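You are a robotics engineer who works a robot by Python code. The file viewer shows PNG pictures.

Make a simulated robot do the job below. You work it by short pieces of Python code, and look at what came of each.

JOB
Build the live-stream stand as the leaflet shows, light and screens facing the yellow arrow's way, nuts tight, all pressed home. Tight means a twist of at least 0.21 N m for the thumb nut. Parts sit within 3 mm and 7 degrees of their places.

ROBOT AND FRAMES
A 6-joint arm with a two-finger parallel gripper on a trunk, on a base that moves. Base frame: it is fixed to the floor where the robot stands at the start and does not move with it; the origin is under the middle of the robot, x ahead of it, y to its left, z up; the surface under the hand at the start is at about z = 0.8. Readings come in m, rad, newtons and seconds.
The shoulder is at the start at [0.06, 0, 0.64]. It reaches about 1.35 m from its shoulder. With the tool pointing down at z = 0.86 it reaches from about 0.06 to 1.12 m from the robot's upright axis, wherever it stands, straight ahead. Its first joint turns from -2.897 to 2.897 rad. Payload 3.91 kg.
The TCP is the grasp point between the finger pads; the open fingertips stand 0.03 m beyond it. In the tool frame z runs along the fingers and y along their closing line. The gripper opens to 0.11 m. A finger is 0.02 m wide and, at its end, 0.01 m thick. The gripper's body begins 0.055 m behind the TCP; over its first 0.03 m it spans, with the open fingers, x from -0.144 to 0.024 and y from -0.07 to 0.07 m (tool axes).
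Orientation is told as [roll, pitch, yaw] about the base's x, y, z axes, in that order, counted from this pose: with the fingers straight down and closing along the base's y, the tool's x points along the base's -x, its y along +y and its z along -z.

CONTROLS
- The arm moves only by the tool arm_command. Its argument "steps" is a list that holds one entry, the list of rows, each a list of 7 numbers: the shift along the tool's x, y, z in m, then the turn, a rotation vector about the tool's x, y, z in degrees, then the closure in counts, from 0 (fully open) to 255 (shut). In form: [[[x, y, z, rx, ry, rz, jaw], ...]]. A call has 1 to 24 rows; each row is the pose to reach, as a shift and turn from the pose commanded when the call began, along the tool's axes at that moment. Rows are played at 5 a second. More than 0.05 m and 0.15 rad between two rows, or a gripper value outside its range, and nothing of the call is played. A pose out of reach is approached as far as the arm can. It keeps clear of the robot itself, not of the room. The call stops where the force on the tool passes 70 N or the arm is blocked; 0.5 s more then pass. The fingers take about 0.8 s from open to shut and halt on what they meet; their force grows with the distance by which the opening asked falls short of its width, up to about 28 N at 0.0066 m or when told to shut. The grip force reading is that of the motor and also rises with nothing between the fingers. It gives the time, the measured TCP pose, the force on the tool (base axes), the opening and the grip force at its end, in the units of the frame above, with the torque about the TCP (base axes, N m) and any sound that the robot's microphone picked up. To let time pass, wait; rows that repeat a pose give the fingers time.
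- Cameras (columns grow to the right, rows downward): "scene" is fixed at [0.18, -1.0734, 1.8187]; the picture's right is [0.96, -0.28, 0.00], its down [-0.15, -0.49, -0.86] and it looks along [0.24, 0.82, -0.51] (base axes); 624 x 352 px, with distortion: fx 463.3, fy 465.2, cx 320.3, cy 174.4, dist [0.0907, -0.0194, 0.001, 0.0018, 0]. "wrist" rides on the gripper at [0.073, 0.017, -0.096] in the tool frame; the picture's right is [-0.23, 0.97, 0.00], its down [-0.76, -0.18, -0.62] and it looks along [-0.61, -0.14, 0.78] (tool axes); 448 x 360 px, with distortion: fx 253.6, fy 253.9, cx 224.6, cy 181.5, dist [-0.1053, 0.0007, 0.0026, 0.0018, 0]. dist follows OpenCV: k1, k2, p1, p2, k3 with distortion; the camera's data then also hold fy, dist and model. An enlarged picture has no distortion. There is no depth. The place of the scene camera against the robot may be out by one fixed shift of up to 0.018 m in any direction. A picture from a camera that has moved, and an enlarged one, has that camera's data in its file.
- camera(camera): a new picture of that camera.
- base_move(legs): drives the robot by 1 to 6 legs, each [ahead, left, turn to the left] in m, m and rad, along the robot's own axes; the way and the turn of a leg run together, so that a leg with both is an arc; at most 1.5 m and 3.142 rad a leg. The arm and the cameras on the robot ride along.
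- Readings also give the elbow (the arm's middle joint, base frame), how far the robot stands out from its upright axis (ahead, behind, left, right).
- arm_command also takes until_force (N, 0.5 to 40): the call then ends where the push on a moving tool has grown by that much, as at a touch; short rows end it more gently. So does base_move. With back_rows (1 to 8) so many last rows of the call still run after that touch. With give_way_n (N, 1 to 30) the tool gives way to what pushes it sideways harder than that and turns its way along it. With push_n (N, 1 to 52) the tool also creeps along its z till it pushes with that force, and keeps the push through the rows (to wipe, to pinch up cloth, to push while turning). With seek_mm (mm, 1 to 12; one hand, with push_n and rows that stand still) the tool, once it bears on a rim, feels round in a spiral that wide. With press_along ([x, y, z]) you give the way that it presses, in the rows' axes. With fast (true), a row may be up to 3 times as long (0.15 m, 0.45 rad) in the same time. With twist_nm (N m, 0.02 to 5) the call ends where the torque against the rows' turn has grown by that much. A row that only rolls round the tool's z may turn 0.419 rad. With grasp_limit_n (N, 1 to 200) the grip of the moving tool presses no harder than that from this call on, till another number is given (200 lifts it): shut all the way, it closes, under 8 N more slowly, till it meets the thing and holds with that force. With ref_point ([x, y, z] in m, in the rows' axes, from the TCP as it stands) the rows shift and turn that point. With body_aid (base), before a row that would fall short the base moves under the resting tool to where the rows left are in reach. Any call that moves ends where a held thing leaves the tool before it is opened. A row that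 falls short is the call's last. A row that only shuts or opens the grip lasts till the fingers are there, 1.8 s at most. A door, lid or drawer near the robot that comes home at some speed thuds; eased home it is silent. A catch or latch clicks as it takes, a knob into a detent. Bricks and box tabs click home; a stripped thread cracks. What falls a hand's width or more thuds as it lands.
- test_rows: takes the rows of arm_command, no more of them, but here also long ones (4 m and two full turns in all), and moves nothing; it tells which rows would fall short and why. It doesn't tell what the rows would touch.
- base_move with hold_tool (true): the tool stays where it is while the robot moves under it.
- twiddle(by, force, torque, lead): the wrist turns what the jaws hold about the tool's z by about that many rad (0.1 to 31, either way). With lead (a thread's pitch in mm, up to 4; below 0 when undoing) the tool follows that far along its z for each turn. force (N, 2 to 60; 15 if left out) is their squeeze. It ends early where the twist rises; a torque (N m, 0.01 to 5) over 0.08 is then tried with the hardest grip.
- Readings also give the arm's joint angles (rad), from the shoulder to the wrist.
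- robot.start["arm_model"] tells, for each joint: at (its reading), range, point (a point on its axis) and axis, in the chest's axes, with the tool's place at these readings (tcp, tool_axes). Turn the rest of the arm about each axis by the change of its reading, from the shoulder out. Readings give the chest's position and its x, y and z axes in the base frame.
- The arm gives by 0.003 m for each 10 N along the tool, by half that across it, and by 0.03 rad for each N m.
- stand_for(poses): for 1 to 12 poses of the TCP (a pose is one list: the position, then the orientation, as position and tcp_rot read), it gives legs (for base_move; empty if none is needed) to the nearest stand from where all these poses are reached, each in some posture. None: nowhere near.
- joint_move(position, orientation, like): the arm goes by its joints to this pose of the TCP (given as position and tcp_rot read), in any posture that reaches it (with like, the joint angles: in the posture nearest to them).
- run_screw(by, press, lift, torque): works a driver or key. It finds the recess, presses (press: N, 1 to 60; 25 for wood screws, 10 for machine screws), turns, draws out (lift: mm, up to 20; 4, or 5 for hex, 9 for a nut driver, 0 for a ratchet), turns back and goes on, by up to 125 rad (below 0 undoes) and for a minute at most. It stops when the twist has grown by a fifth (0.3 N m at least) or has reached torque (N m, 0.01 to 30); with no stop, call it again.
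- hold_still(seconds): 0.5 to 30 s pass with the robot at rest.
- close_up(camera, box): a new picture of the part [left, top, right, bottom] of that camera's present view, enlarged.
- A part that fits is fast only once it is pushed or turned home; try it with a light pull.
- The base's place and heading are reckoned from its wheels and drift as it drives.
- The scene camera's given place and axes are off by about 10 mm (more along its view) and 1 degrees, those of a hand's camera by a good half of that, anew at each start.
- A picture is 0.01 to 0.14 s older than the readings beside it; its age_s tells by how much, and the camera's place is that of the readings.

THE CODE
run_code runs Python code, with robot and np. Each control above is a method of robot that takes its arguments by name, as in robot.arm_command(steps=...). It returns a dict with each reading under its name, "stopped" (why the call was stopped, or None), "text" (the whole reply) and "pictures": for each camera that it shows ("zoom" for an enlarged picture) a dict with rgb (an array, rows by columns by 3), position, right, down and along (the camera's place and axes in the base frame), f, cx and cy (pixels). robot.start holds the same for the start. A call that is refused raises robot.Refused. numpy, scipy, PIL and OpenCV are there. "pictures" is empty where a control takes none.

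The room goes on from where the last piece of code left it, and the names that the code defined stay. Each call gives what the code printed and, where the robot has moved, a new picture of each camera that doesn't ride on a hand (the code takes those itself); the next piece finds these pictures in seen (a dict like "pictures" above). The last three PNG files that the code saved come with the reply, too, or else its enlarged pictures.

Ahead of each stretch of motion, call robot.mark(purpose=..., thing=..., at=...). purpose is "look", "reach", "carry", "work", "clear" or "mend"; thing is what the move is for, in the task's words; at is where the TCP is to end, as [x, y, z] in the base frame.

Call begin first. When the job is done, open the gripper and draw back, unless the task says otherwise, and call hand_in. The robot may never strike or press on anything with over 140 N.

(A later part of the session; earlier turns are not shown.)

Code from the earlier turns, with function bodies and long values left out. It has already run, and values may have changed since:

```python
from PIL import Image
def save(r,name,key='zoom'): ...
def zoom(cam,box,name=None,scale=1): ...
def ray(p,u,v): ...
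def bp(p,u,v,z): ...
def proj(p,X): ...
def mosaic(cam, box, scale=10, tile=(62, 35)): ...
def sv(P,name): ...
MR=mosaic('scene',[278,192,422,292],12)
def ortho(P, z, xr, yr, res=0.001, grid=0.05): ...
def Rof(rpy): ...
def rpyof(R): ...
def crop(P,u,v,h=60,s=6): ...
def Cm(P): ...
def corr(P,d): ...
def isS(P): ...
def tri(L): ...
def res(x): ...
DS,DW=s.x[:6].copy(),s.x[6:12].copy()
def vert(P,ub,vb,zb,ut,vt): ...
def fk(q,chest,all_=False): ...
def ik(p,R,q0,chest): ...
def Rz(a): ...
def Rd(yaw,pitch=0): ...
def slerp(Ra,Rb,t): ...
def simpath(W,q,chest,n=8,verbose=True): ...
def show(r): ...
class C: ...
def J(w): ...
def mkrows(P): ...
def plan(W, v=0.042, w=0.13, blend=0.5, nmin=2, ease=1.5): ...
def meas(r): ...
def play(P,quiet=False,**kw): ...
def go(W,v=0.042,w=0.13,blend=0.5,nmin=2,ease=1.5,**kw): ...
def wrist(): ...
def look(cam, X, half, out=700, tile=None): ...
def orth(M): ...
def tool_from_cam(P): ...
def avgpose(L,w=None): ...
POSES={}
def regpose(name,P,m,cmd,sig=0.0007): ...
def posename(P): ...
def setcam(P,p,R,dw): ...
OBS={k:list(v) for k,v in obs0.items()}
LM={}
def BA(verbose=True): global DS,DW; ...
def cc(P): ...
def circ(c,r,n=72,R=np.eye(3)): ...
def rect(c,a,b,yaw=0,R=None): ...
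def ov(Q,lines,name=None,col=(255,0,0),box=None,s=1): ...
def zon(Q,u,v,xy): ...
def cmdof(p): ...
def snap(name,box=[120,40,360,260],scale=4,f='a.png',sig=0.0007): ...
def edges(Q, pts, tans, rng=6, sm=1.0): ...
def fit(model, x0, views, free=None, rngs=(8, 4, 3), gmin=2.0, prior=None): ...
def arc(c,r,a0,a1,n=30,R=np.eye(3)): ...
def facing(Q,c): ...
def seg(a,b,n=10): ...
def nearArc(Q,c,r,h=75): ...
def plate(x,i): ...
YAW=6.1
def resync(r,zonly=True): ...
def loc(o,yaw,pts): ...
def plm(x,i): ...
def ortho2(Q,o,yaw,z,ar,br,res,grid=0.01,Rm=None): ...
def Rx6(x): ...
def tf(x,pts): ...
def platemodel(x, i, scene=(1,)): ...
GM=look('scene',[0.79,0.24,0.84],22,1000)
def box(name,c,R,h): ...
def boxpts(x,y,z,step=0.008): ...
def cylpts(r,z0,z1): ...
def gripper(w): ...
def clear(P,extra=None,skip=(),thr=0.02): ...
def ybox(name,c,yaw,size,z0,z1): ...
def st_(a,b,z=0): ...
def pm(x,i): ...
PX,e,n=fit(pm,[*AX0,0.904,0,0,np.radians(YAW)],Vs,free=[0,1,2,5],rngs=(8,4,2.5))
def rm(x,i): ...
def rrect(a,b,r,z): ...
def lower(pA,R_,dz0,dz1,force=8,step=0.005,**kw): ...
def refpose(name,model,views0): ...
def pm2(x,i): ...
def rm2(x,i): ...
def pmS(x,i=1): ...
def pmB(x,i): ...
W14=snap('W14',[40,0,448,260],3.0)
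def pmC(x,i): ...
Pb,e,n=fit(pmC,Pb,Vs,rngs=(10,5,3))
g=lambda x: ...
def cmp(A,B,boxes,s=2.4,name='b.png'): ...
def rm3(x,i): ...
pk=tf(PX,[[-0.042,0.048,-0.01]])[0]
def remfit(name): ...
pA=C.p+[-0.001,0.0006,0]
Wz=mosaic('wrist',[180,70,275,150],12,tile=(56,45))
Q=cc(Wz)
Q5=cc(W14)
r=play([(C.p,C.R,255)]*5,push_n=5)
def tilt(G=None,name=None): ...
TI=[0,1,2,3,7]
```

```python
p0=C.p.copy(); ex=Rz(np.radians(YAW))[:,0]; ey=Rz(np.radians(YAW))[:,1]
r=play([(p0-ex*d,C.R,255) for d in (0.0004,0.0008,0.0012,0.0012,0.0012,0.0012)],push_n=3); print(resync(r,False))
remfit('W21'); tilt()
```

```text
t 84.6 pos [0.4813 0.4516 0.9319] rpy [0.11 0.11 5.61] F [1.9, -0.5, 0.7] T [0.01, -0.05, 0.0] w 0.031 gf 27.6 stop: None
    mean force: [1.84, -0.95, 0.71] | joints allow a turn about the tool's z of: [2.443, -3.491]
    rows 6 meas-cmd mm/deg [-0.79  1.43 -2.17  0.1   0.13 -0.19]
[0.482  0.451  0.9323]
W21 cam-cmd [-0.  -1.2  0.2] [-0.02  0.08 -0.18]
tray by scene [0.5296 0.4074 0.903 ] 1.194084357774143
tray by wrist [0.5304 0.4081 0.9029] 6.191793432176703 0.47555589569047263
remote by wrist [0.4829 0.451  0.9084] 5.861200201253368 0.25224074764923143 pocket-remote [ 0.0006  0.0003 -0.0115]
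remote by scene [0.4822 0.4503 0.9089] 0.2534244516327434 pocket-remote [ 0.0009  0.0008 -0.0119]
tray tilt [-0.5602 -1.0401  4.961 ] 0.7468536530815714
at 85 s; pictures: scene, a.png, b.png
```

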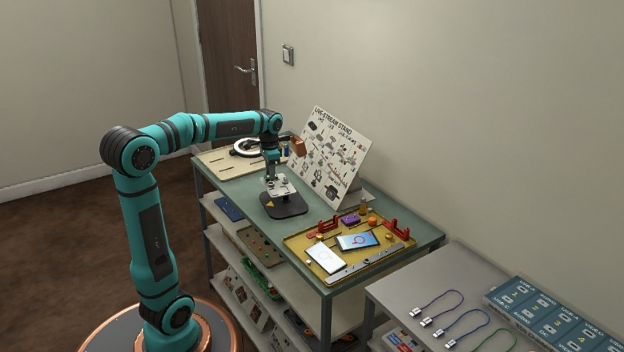

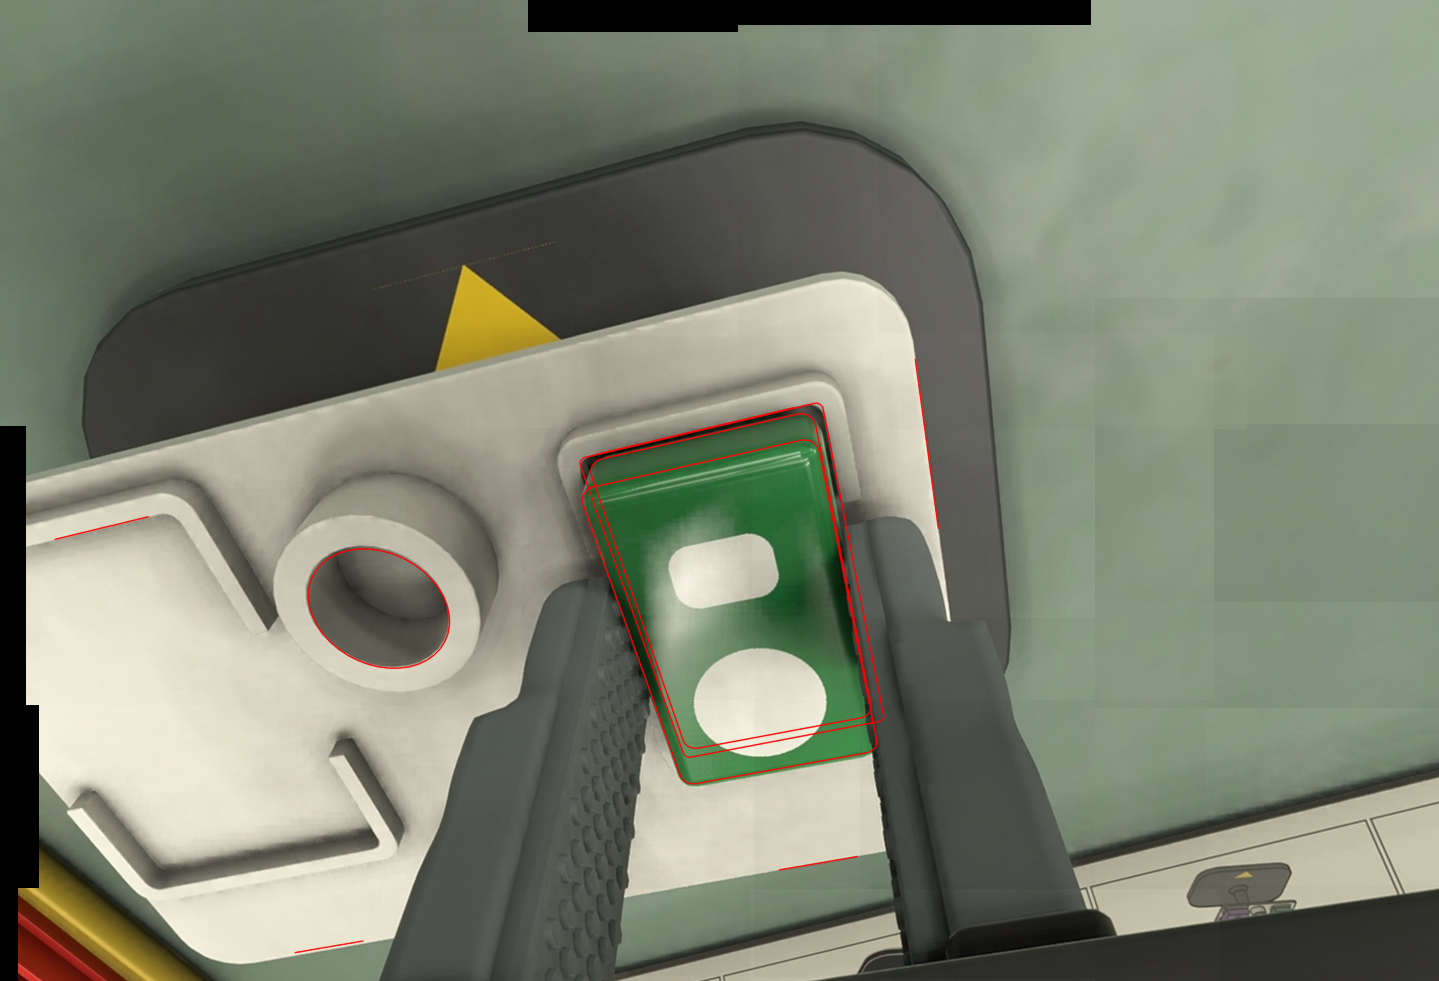

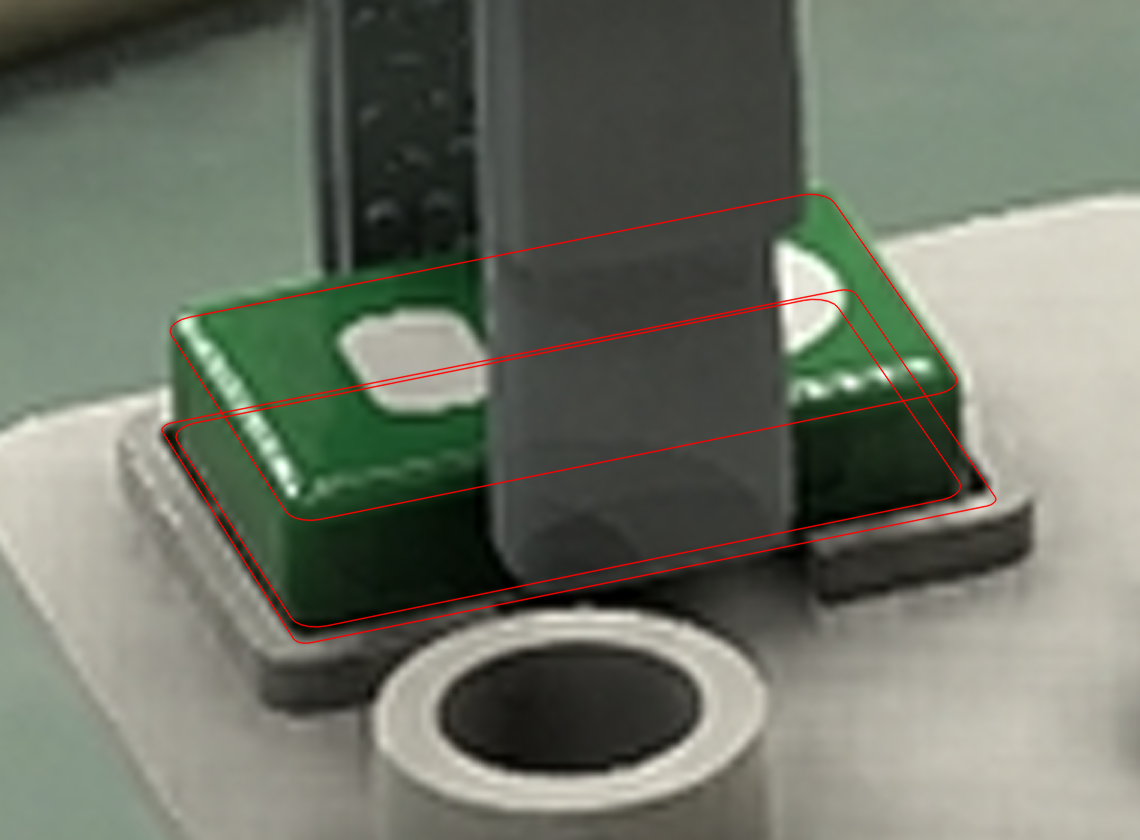

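```python
p0=C.p.copy()
r=play([(p0+ex*0.0003,C.R,255)]*8,push_n=3.5); print(resync(r,False))
remfit('W22'); tilt()
```

```text
t 86.3 pos [0.4805 0.4489 0.9294] rpy [0.11 0.   5.61] F [1.0, 0.4, 2.3] T [-0.04, -0.1, 0.02] w 0.031 gf 27.6 stop: None
    mean force: [1.55, -0.6, 1.11] | joints allow a turn about the tool's z of: [2.443, -3.491]
    rows 8 meas-cmd mm/deg [-2.5  -2.71 -3.24  0.11  0.01 -0.19]
[0.4813 0.4492 0.93  ]
W22 cam-cmd [-0.  -0.1  0.7] [-0.03  0.   -0.19]
tray by scene [0.5296 0.4074 0.9029] 1.4781382295109995
tray by wrist [0.5298 0.4064 0.9033] 6.230410162422936 0.42612635765548046
remote by wrist [0.4822 0.4492 0.9061] 5.8758868735638945 0.26553687005938553 pocket-remote [ 0.0006  0.0004 -0.0089]
remote by scene [0.4821 0.4502 0.9061] 0.2791553738885182 pocket-remote [ 0.0011  0.0009 -0.0092]
tray tilt [-0.5112 -1.5292  4.4903] 0.6182373429009516
at 86 s; pictures: scene, a.png, b.png
```

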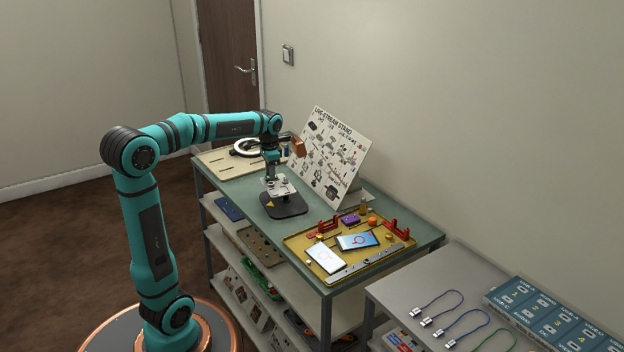

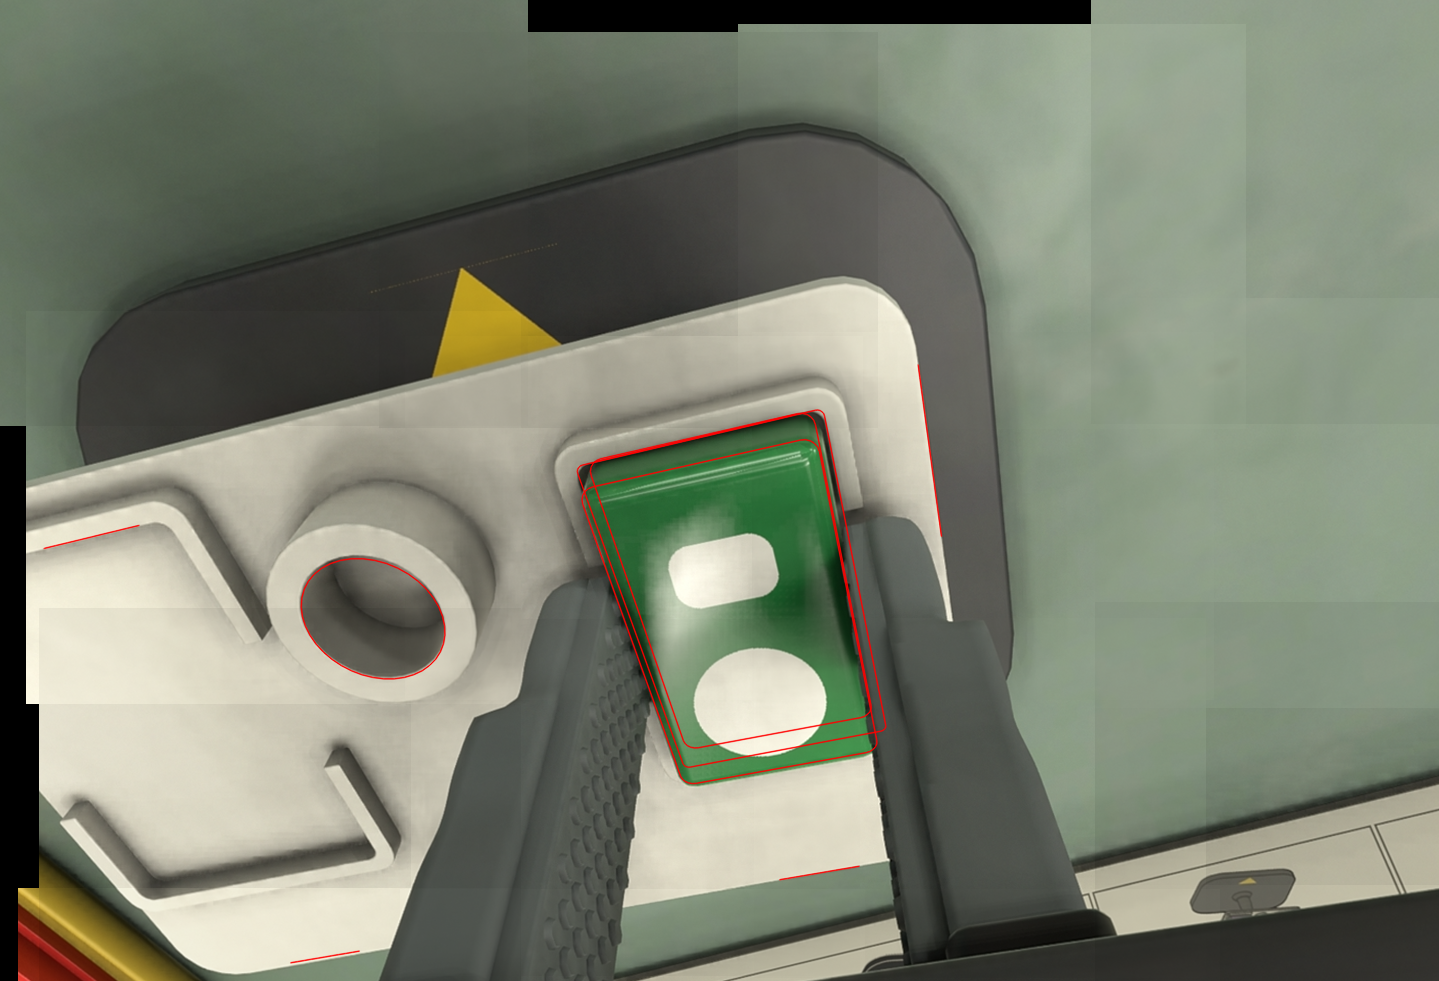

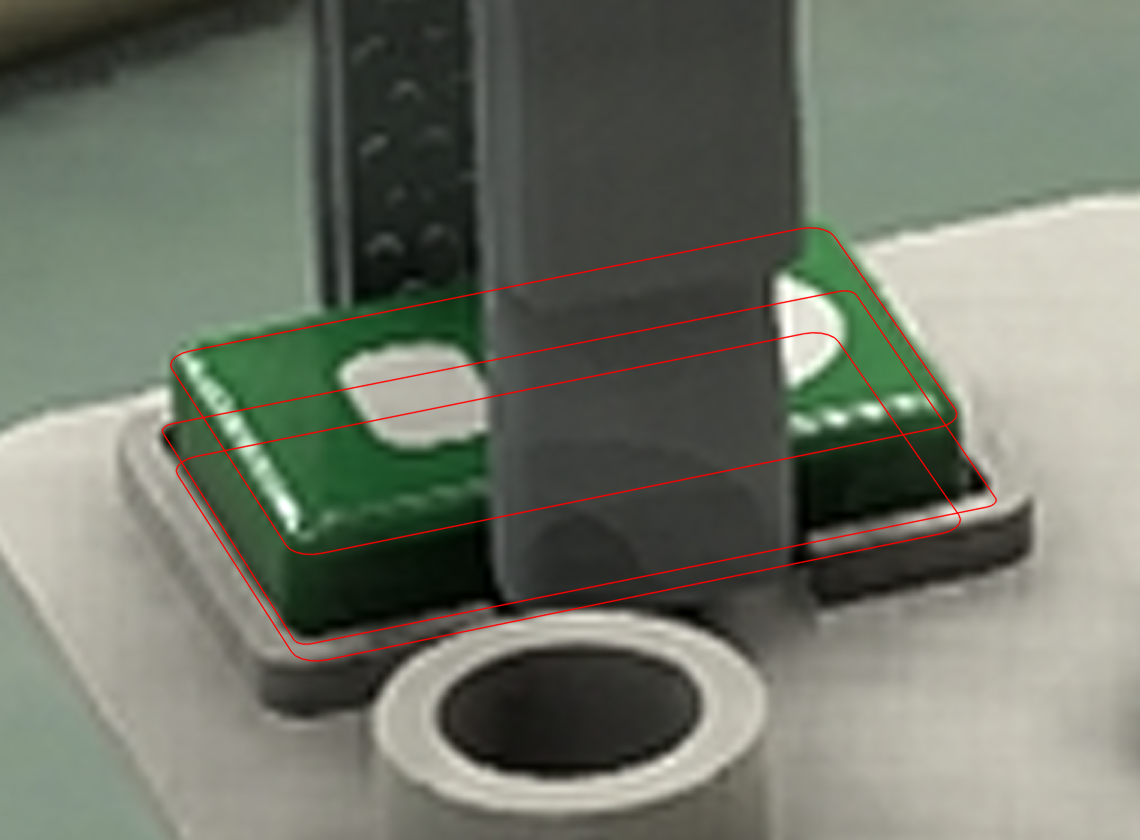

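```python
p0=C.p.copy()
r=play([(p0+ex*0.0002,C.R,255)]*4,push_n=7.5); print(resync(r,False))
remfit('W23'); tilt()
```

```text
t 87.3 pos [0.481  0.4519 0.9293] rpy [-0.17 -0.29  5.61] F [0.5, 0.4, 6.6] T [-0.1, -0.25, 0.03] w 0.031 gf 27.7 stop: None
    mean force: [0.79, -0.92, 5.71] | joints allow a turn about the tool's z of: [2.443, -3.491]
    rows 4 meas-cmd mm/deg [-1.35  2.2  -0.46 -0.14 -0.3  -0.19]
[0.4815 0.4512 0.9288]
W23 cam-cmd [-0.4 -1.1  1. ] [-0.12 -0.15 -0.2 ]
tray by scene [0.5296 0.4074 0.9038] 1.6842155160177008
tray by wrist [0.5299 0.4082 0.9024] 6.238703238930216 0.355702779952496
remote by wrist [0.4823 0.4511 0.9053] 5.943947611739424 0.28551706628659324 pocket-remote [ 0.0007  0.0002 -0.0089]
remote by scene [0.4821 0.4504 0.9055] 0.25002894610040416 pocket-remote [ 0.0011  0.0008 -0.0076]
tray tilt [-1.181  -1.5361  4.7558] 0.8649286673702625
at 87 s; pictures: scene, a.png, b.png
```

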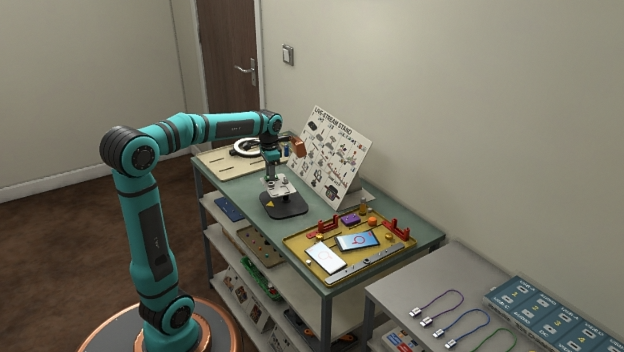

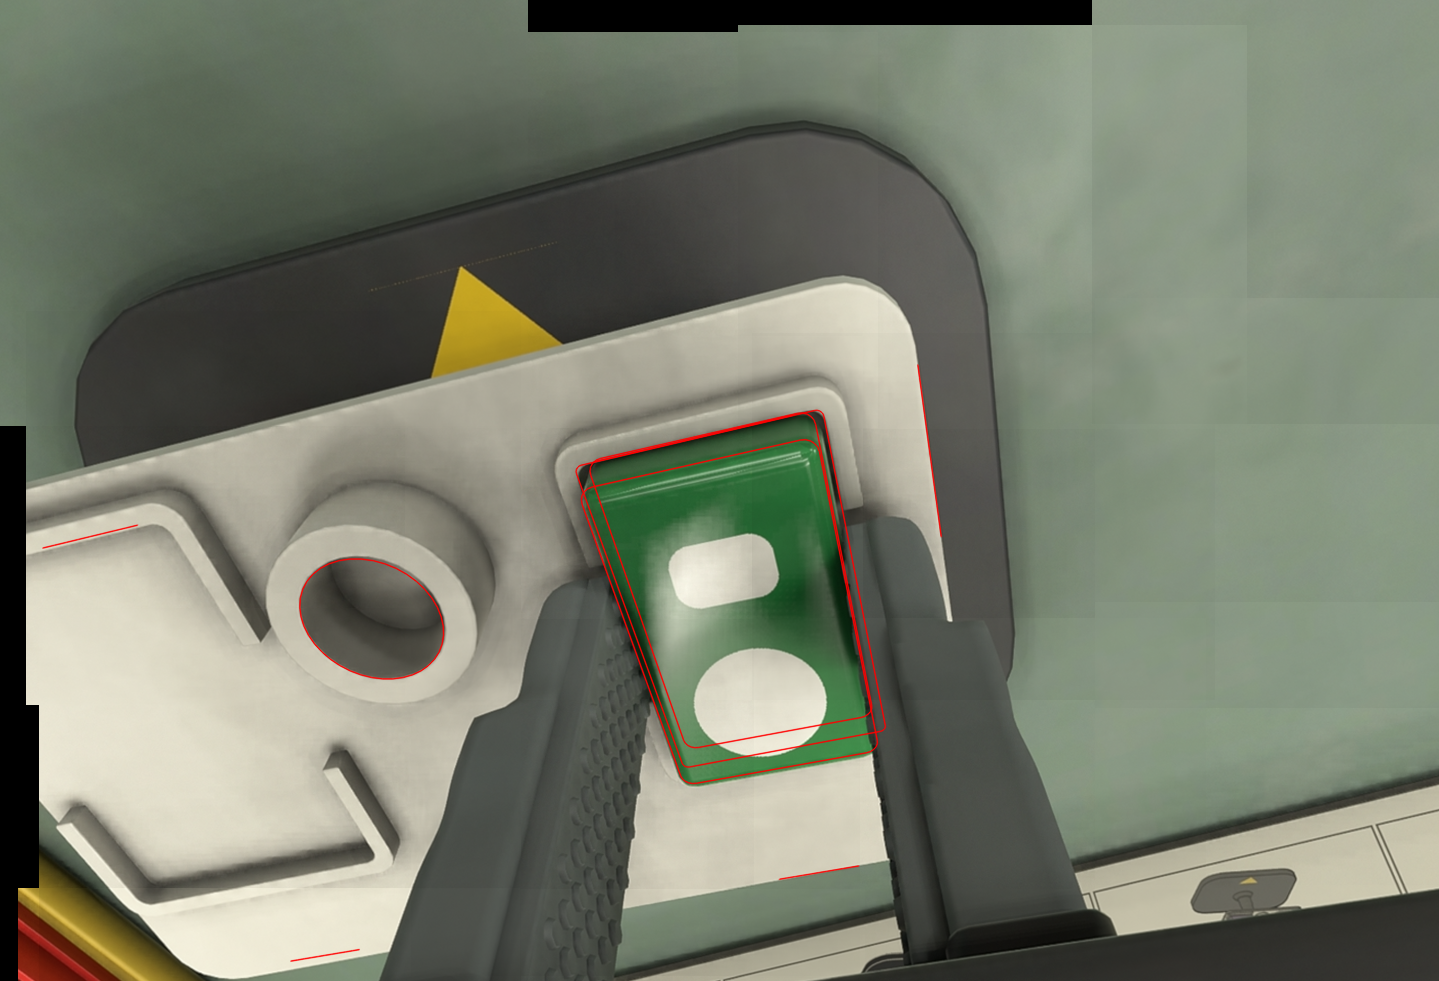

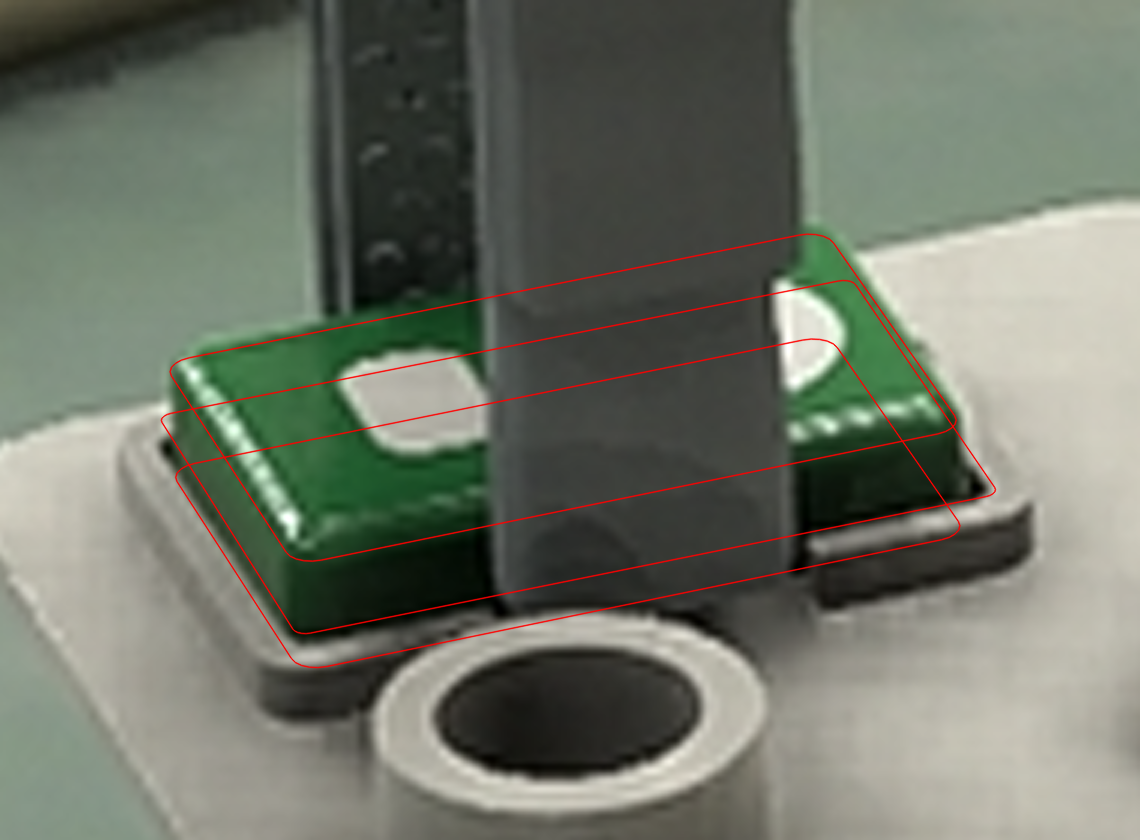

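```python
p0=C.p+[0,0,0.002]
robot.mark(purpose='clear',thing='green remote',at=[pk[0],pk[1],0.97])
play([(p0,C.R,255),(p0,C.R,J(0.044))],quiet=True)
mc=(LM['knobA']+LM['knobB'])/2; myaw=np.degrees(np.arctan2(*(LM['knobB']-LM['knobA'])[[1,0]])); print(mc,myaw,np.linalg.norm(LM['knobB']-LM['knobA']))
robot.mark(purpose='reach',thing='purple mixer',at=[mc[0],mc[1],0.842])
ybox('remote',st_(-0.042,0.048),YAW,(0.052,0.032),0.894,0.907)
P=plan([(p0+[0,0,0.05],None,None),(cmdof([0.55,0.3,0.975]),None,J(0.058)),(cmdof([0.69,0.2,0.94]),Rd(myaw),None),(cmdof([mc[0],mc[1],0.915]),None,None),(cmdof([mc[0],mc[1],0.88]),None,None)],blend=0.5)
clear(P[1:]); r=play(P)
W24=snap('W24',[40,0,420,260],3.0)
G24=look('scene',[mc[0],mc[1],0.83],20,900); sv(G24,'b.png')
```

```text
[0.7295 0.2124 0.8304] 10.13074427485279 0.03248954239917115
rows 12 clear: {}
   end q [-0.09  0.18  1.72 -0.    1.25 -0.08] max step 0.08 err 0.0000 margin 0.61
t 91.5 pos [0.7287 0.2103 0.8769] rpy [ 0.34  0.06 10.14] F [-0.3, 0.3, -0.7] T [0.0, 0.0, 0.0] w 0.0579 gf 0.0 stop: None
    joints allow a turn about the tool's z of: [2.967, -2.793]
    rows 13 meas-cmd mm/deg [-1.83 -2.58 -3.6   0.33  0.12  0.01]
W24 cam-cmd [-0.3 -1.9 -4.2] [ 0.4   0.17 -0.02]
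at 91 s; pictures: scene, a.png, b.png
```

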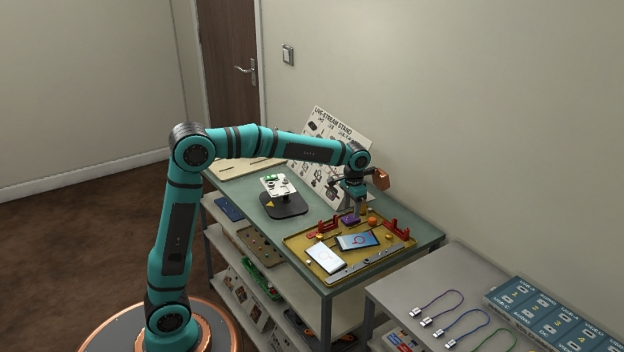

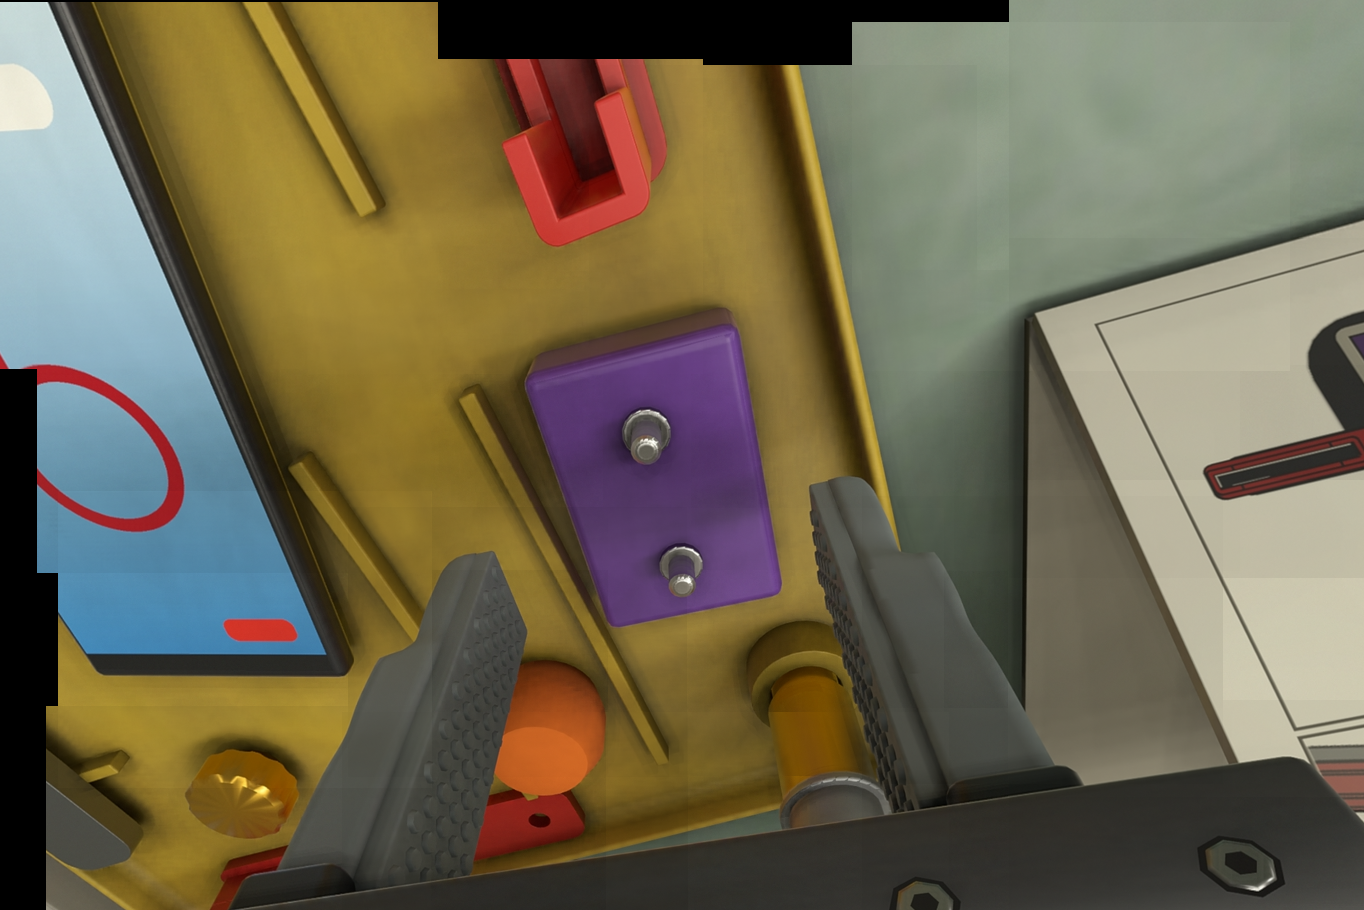

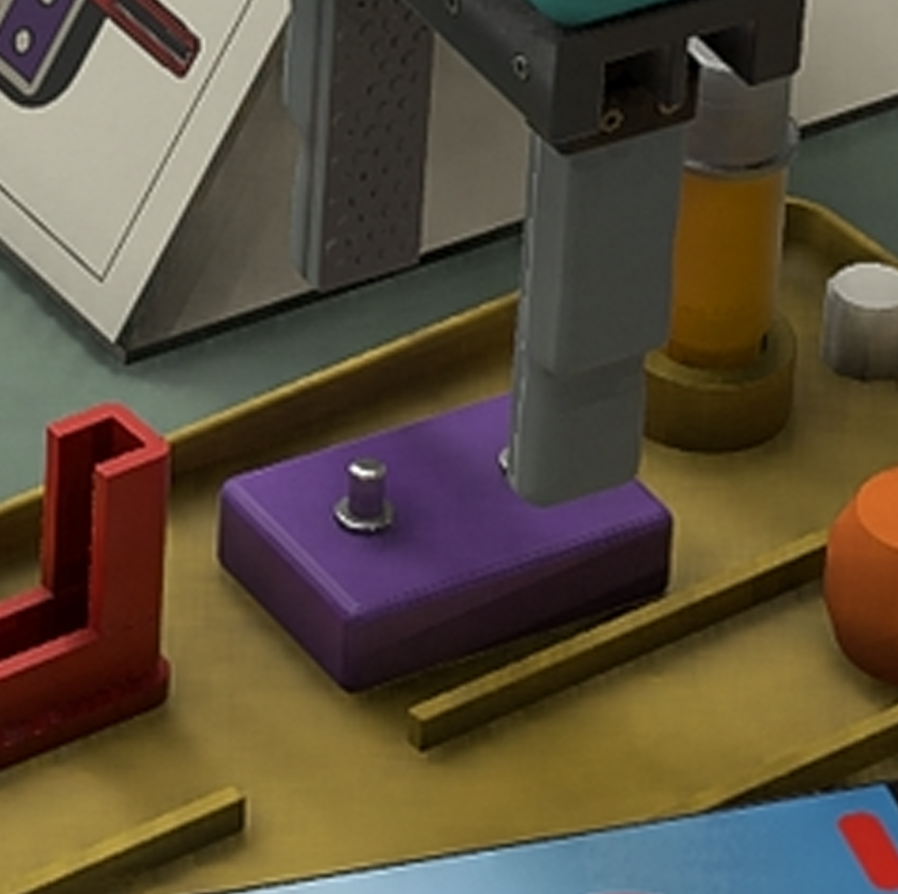

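```python
for n in ['W16','W17','W18','W19','W20','W21','W22','W23']: POSES.pop(n,None)
OBS['knobA']+=[(W24,647,451),(G24,367,467)]; OBS['knobB']+=[(W24,683,585)]; OBS['l3']+=[(W24,1096,324),(G24,104,277)]
OBS['foam']=[(W24,541,761),(GM,705,761)]; OBS['cr2h']=[(W24,539,820),(MR,1282,367),(W14,1339,791)]; OBS['nut2']=[(W24,245,807),(MR,1328,508)]; OBS['ph1tag']=[(W24,260,630),(MR,1101,502)]
BA(False); print(DS,DW)
for n in ['knobA','knobB','foam','cr2h','nut2','ph1tag','spig','micS']: print(n,LM[n])
T=POSES['W24']['fit']; print(T[0]-C.p,np.degrees(rpyof(T[1])))
Vs=[cc(W24),cc(G24)]
mc=(LM['knobA']+LM['knobB'])/2
def mm_(x,i,sh=True):
    # origin: middle of the mixer's top face; x[6], x[7]: half length, half width; x[8]: height
    a,b,h=x[6:9]
    if i==0: L=[seg([-a,-b+0.005,-h+0.0005],[-a,b-0.005,-h+0.0005],12),seg([a-0.0002,-b+0.005,-0.0008],[a-0.0002,b-0.005,-0.0008],12),seg([-a+0.005,-b+0.0001,-0.0012],[a-0.005,-b+0.0001,-0.0012],16),seg([-a+0.005,b,-0.0015],[a-0.005,b,-0.0015],16)]
    else: L=[seg([-a,-b+0.005,-h+0.0005],[-a,b-0.005,-h+0.0005],12),seg([-a+0.005,b-0.0006,-0.0002],[0.0,b-0.0006,-0.0002],12),seg([-a+0.005,-b,-h+0.0005],[0,-b,-h+0.0005],12),seg([a-0.0004,-b+0.0004,-0.004],[a-0.0004,-b+0.0004,-h+0.003],6)]
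    return [tf(x,l) for l in L]
mx,e,n=fit(mm_,[mc[0],mc[1],0.821,0,0,np.radians(10.1),0.032,0.021,0.017],Vs,free=[0,1,2,5,6,7,8],rngs=(10,5,2.5)); print(mx[:3],np.degrees(mx[5]),mx[6:],e,'shafts',Rx6(mx).T@(LM['knobA']-mx[:3]),Rx6(mx).T@(LM['knobB']-mx[:3]))
ov(Vs[0],mm_(mx,0),'a.png',box=[450,280,850,660],s=2); ov(Vs[1],mm_(mx,1),'b.png',box=[180,370,720,720],s=1.6)
```

```text
[-0.0012 -0.001  -0.0194  0.0108  0.0276 -0.0021] [ 0.0006 -0.0004  0.0001  0.0114  0.0026 -0.0019]
knobA [0.7135 0.2096 0.8308]
knobB [0.745  0.2153 0.8308]
foam [0.7995 0.1756 0.8283]
cr2h [0.8481 0.1651 0.8073]
nut2 [0.8234 0.082  0.8191]
ph1tag [0.7621 0.1083 0.8155]
spig [0.5296 0.4076 0.8337]
micS [0.4721 0.4019 0.9078]
[-0.0008 -0.0022 -0.004 ] [ 0.3871  0.0677 10.0681]
[0.7288 0.2122 0.8204] 10.767048155873333 [0.0316 0.0218 0.0161] 0.21336476735485294 shafts [-0.0156  0.0003  0.0104] [0.0164 0.0001 0.0104]
at 91 s; pictures: a.png, b.png
```

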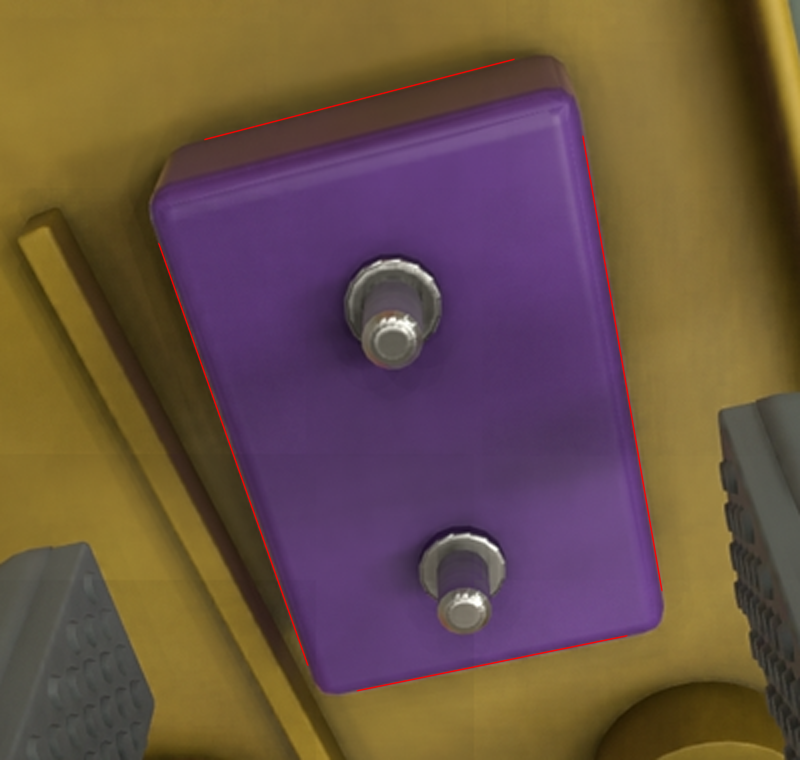

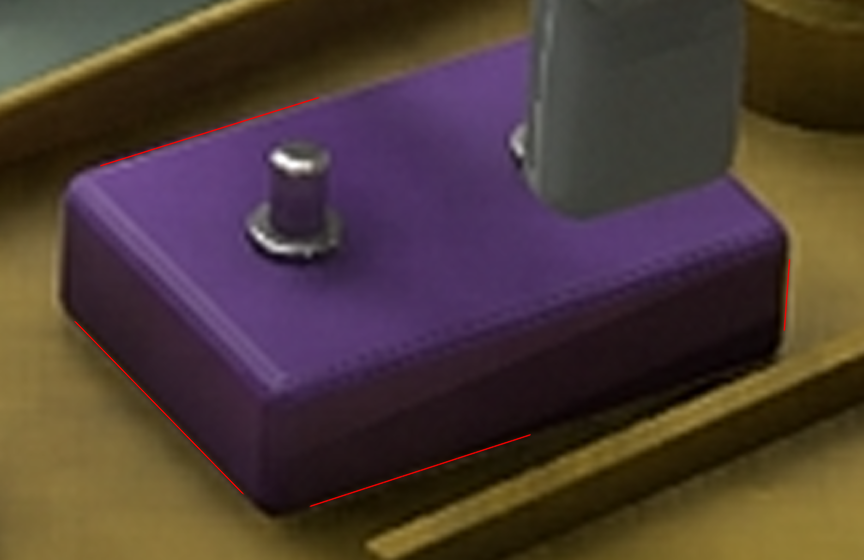

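```python
def rebase(T):
    # make the tracked commanded pose equal to the fitted true pose
    C.p=np.array(T[0]); C.R=orth(C.R+T[1]); C.off=np.zeros(3)
rebase(T)
tg=np.array([0.7291,0.2123,0.8418]); R_=Rd(10.7)
r=play(plan([(tg+[0,0,0.018],R_,J(0.054)),(tg,None,None)],v=0.02)+[(tg,R_,255)])
W25=snap('W25',[120,0,380,240],3.5)
T=(POSES['W25']['p'],POSES['W25']['R'])
m1,e,n=fit(lambda x,i:mm_(x,0),mx,[cc(W25)],free=[0,1,2,5],rngs=(10,5,2.5)); print('in hand',T[1].T@(m1[:3]-T[0]),np.degrees(m1[5]),e)
```

```text
t 93.5 pos [0.7266 0.2124 0.8428] rpy [ 0.17  0.4  10.6 ] F [0.1, -0.4, 0.1] T [-0.01, -0.02, 0.01] w 0.043 gf 28.0 stop: None
    joints allow a turn about the tool's z of: [2.967, -2.793]
    rows 5 meas-cmd mm/deg [-2.5   0.1   1.    0.09  0.43 -0.1 ]
W25 cam-cmd [-2.3  0.1  0.7] [ 0.09  0.38 -0.02]
in hand [-0.0024  0.0001  0.0213] 10.619625151945417 0.2834172362566688
at 94 s; pictures: scene, a.png
```

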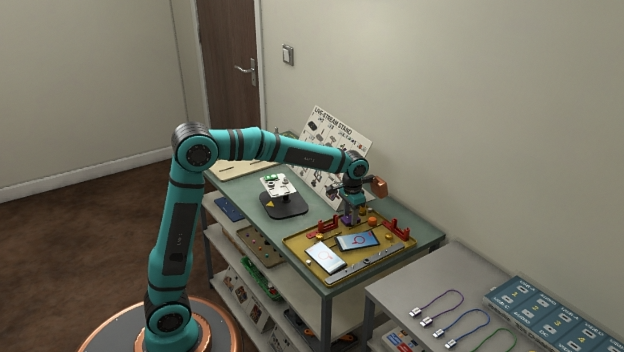

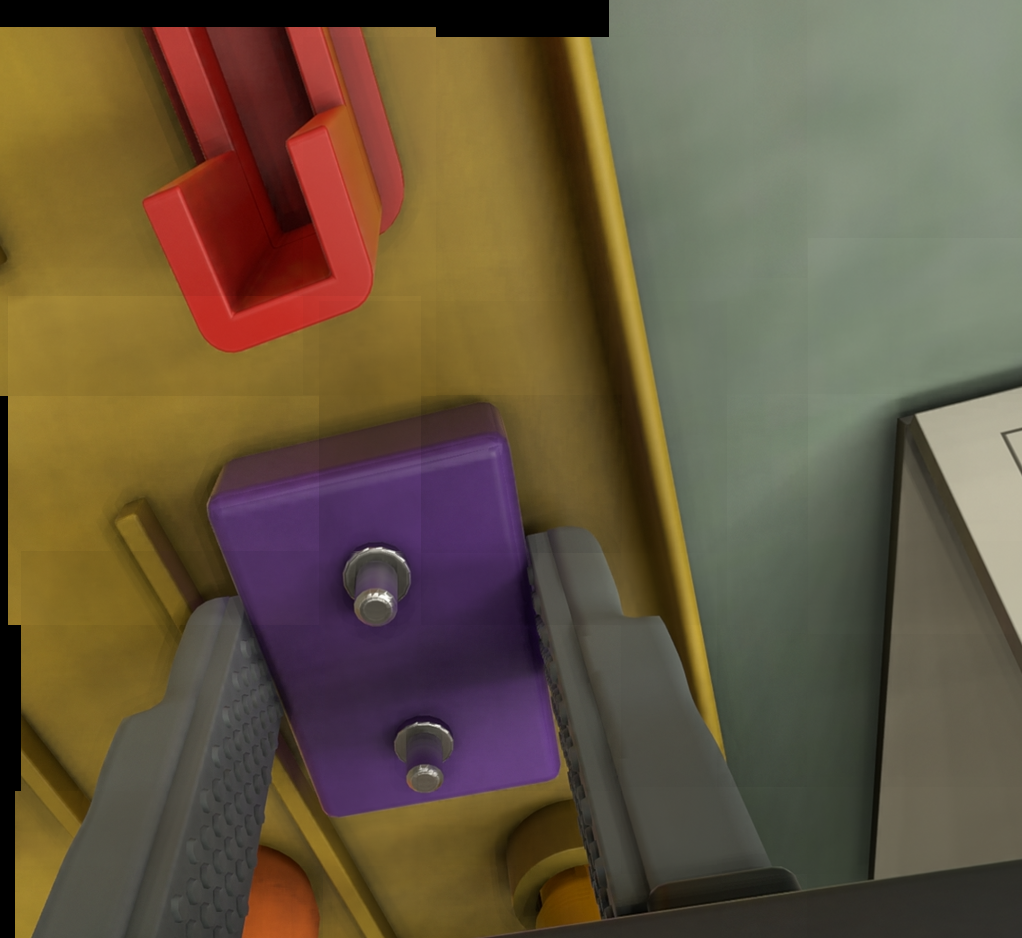

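```python
G25=look('scene',st_(-0.03,0,0.89),28,1000)
def pmS2(x,i=1):
    L=pmS(x); return [L[k] for k in (0,1,2,3,4,7)]
Pn,e,n=fit(pmS2,PX,[cc(G25)],free=[0,2,3,4,5],rngs=(10,5,3)); print('tray',Pn[:3],np.degrees(Pn[3:]),e)
ov(cc(G25),pmS2(Pn),'c.png')
pk=tf(Pn,[[-0.0423,-0.048,-0.005]])[0]; print(pk)
robot.mark(purpose='carry',thing='purple mixer',at=[pk[0]-0.0024,pk[1],0.932])
hv=np.array([pk[0]-0.0024+0.001,pk[1]-0.0003,pk[2]+0.038+0.0045]); p0=C.p.copy()
P=plan([(p0+[0,0,0.07],None,None),([0.66,0.22,0.96],None,None),([hv[0],hv[1]-0.01,0.975],Rd(5.9),None),(hv,None,None)],blend=0.45,v=0.038)
clear(P,extra={'w':0.044,'held':boxpts((-.035,.03),(-.022,.022),(0.022,0.038))})
r=play(P)
W26=snap('W26',[60,20,400,240],3.8); G26=look('scene',st_(-0.03,0,0.89),28,1000); sv(G26,'b.png')
```

```text
tray [0.5294 0.4074 0.9037] [-1.0881 -0.57    6.1072] 0.28498405572438756
[0.4925 0.3551 0.8992]
rows 13 clear: {'fingers-table': (20, 0), 'fingers-plate': (18, 12), 'held-table': (12, 0), 'held-mic0': (19, 0), 'held-plate': (10, 12), 'held-black': (13, 12)}
   end q [-0.44 -0.17  1.98 -0.    1.33  0.34] max step 0.07 err 0.0000 margin 0.58
t 96.7 pos [0.4881 0.355  0.9429] rpy [0.06 0.11 5.84] F [-0.4, -0.6, -0.9] T [-0.03, -0.02, 0.01] w 0.043 gf 27.8 stop: None
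    joints allow a turn about the tool's z of: [2.618, -3.316]
    rows 13 meas-cmd mm/deg [-3.01  0.17  1.24  0.05  0.12 -0.06]
W26 cam-cmd [-1.3  1.1  0.6] [ 0.04 -0.04 -0.06]
at 97 s; pictures: scene, c.png, a.png, b.png
```

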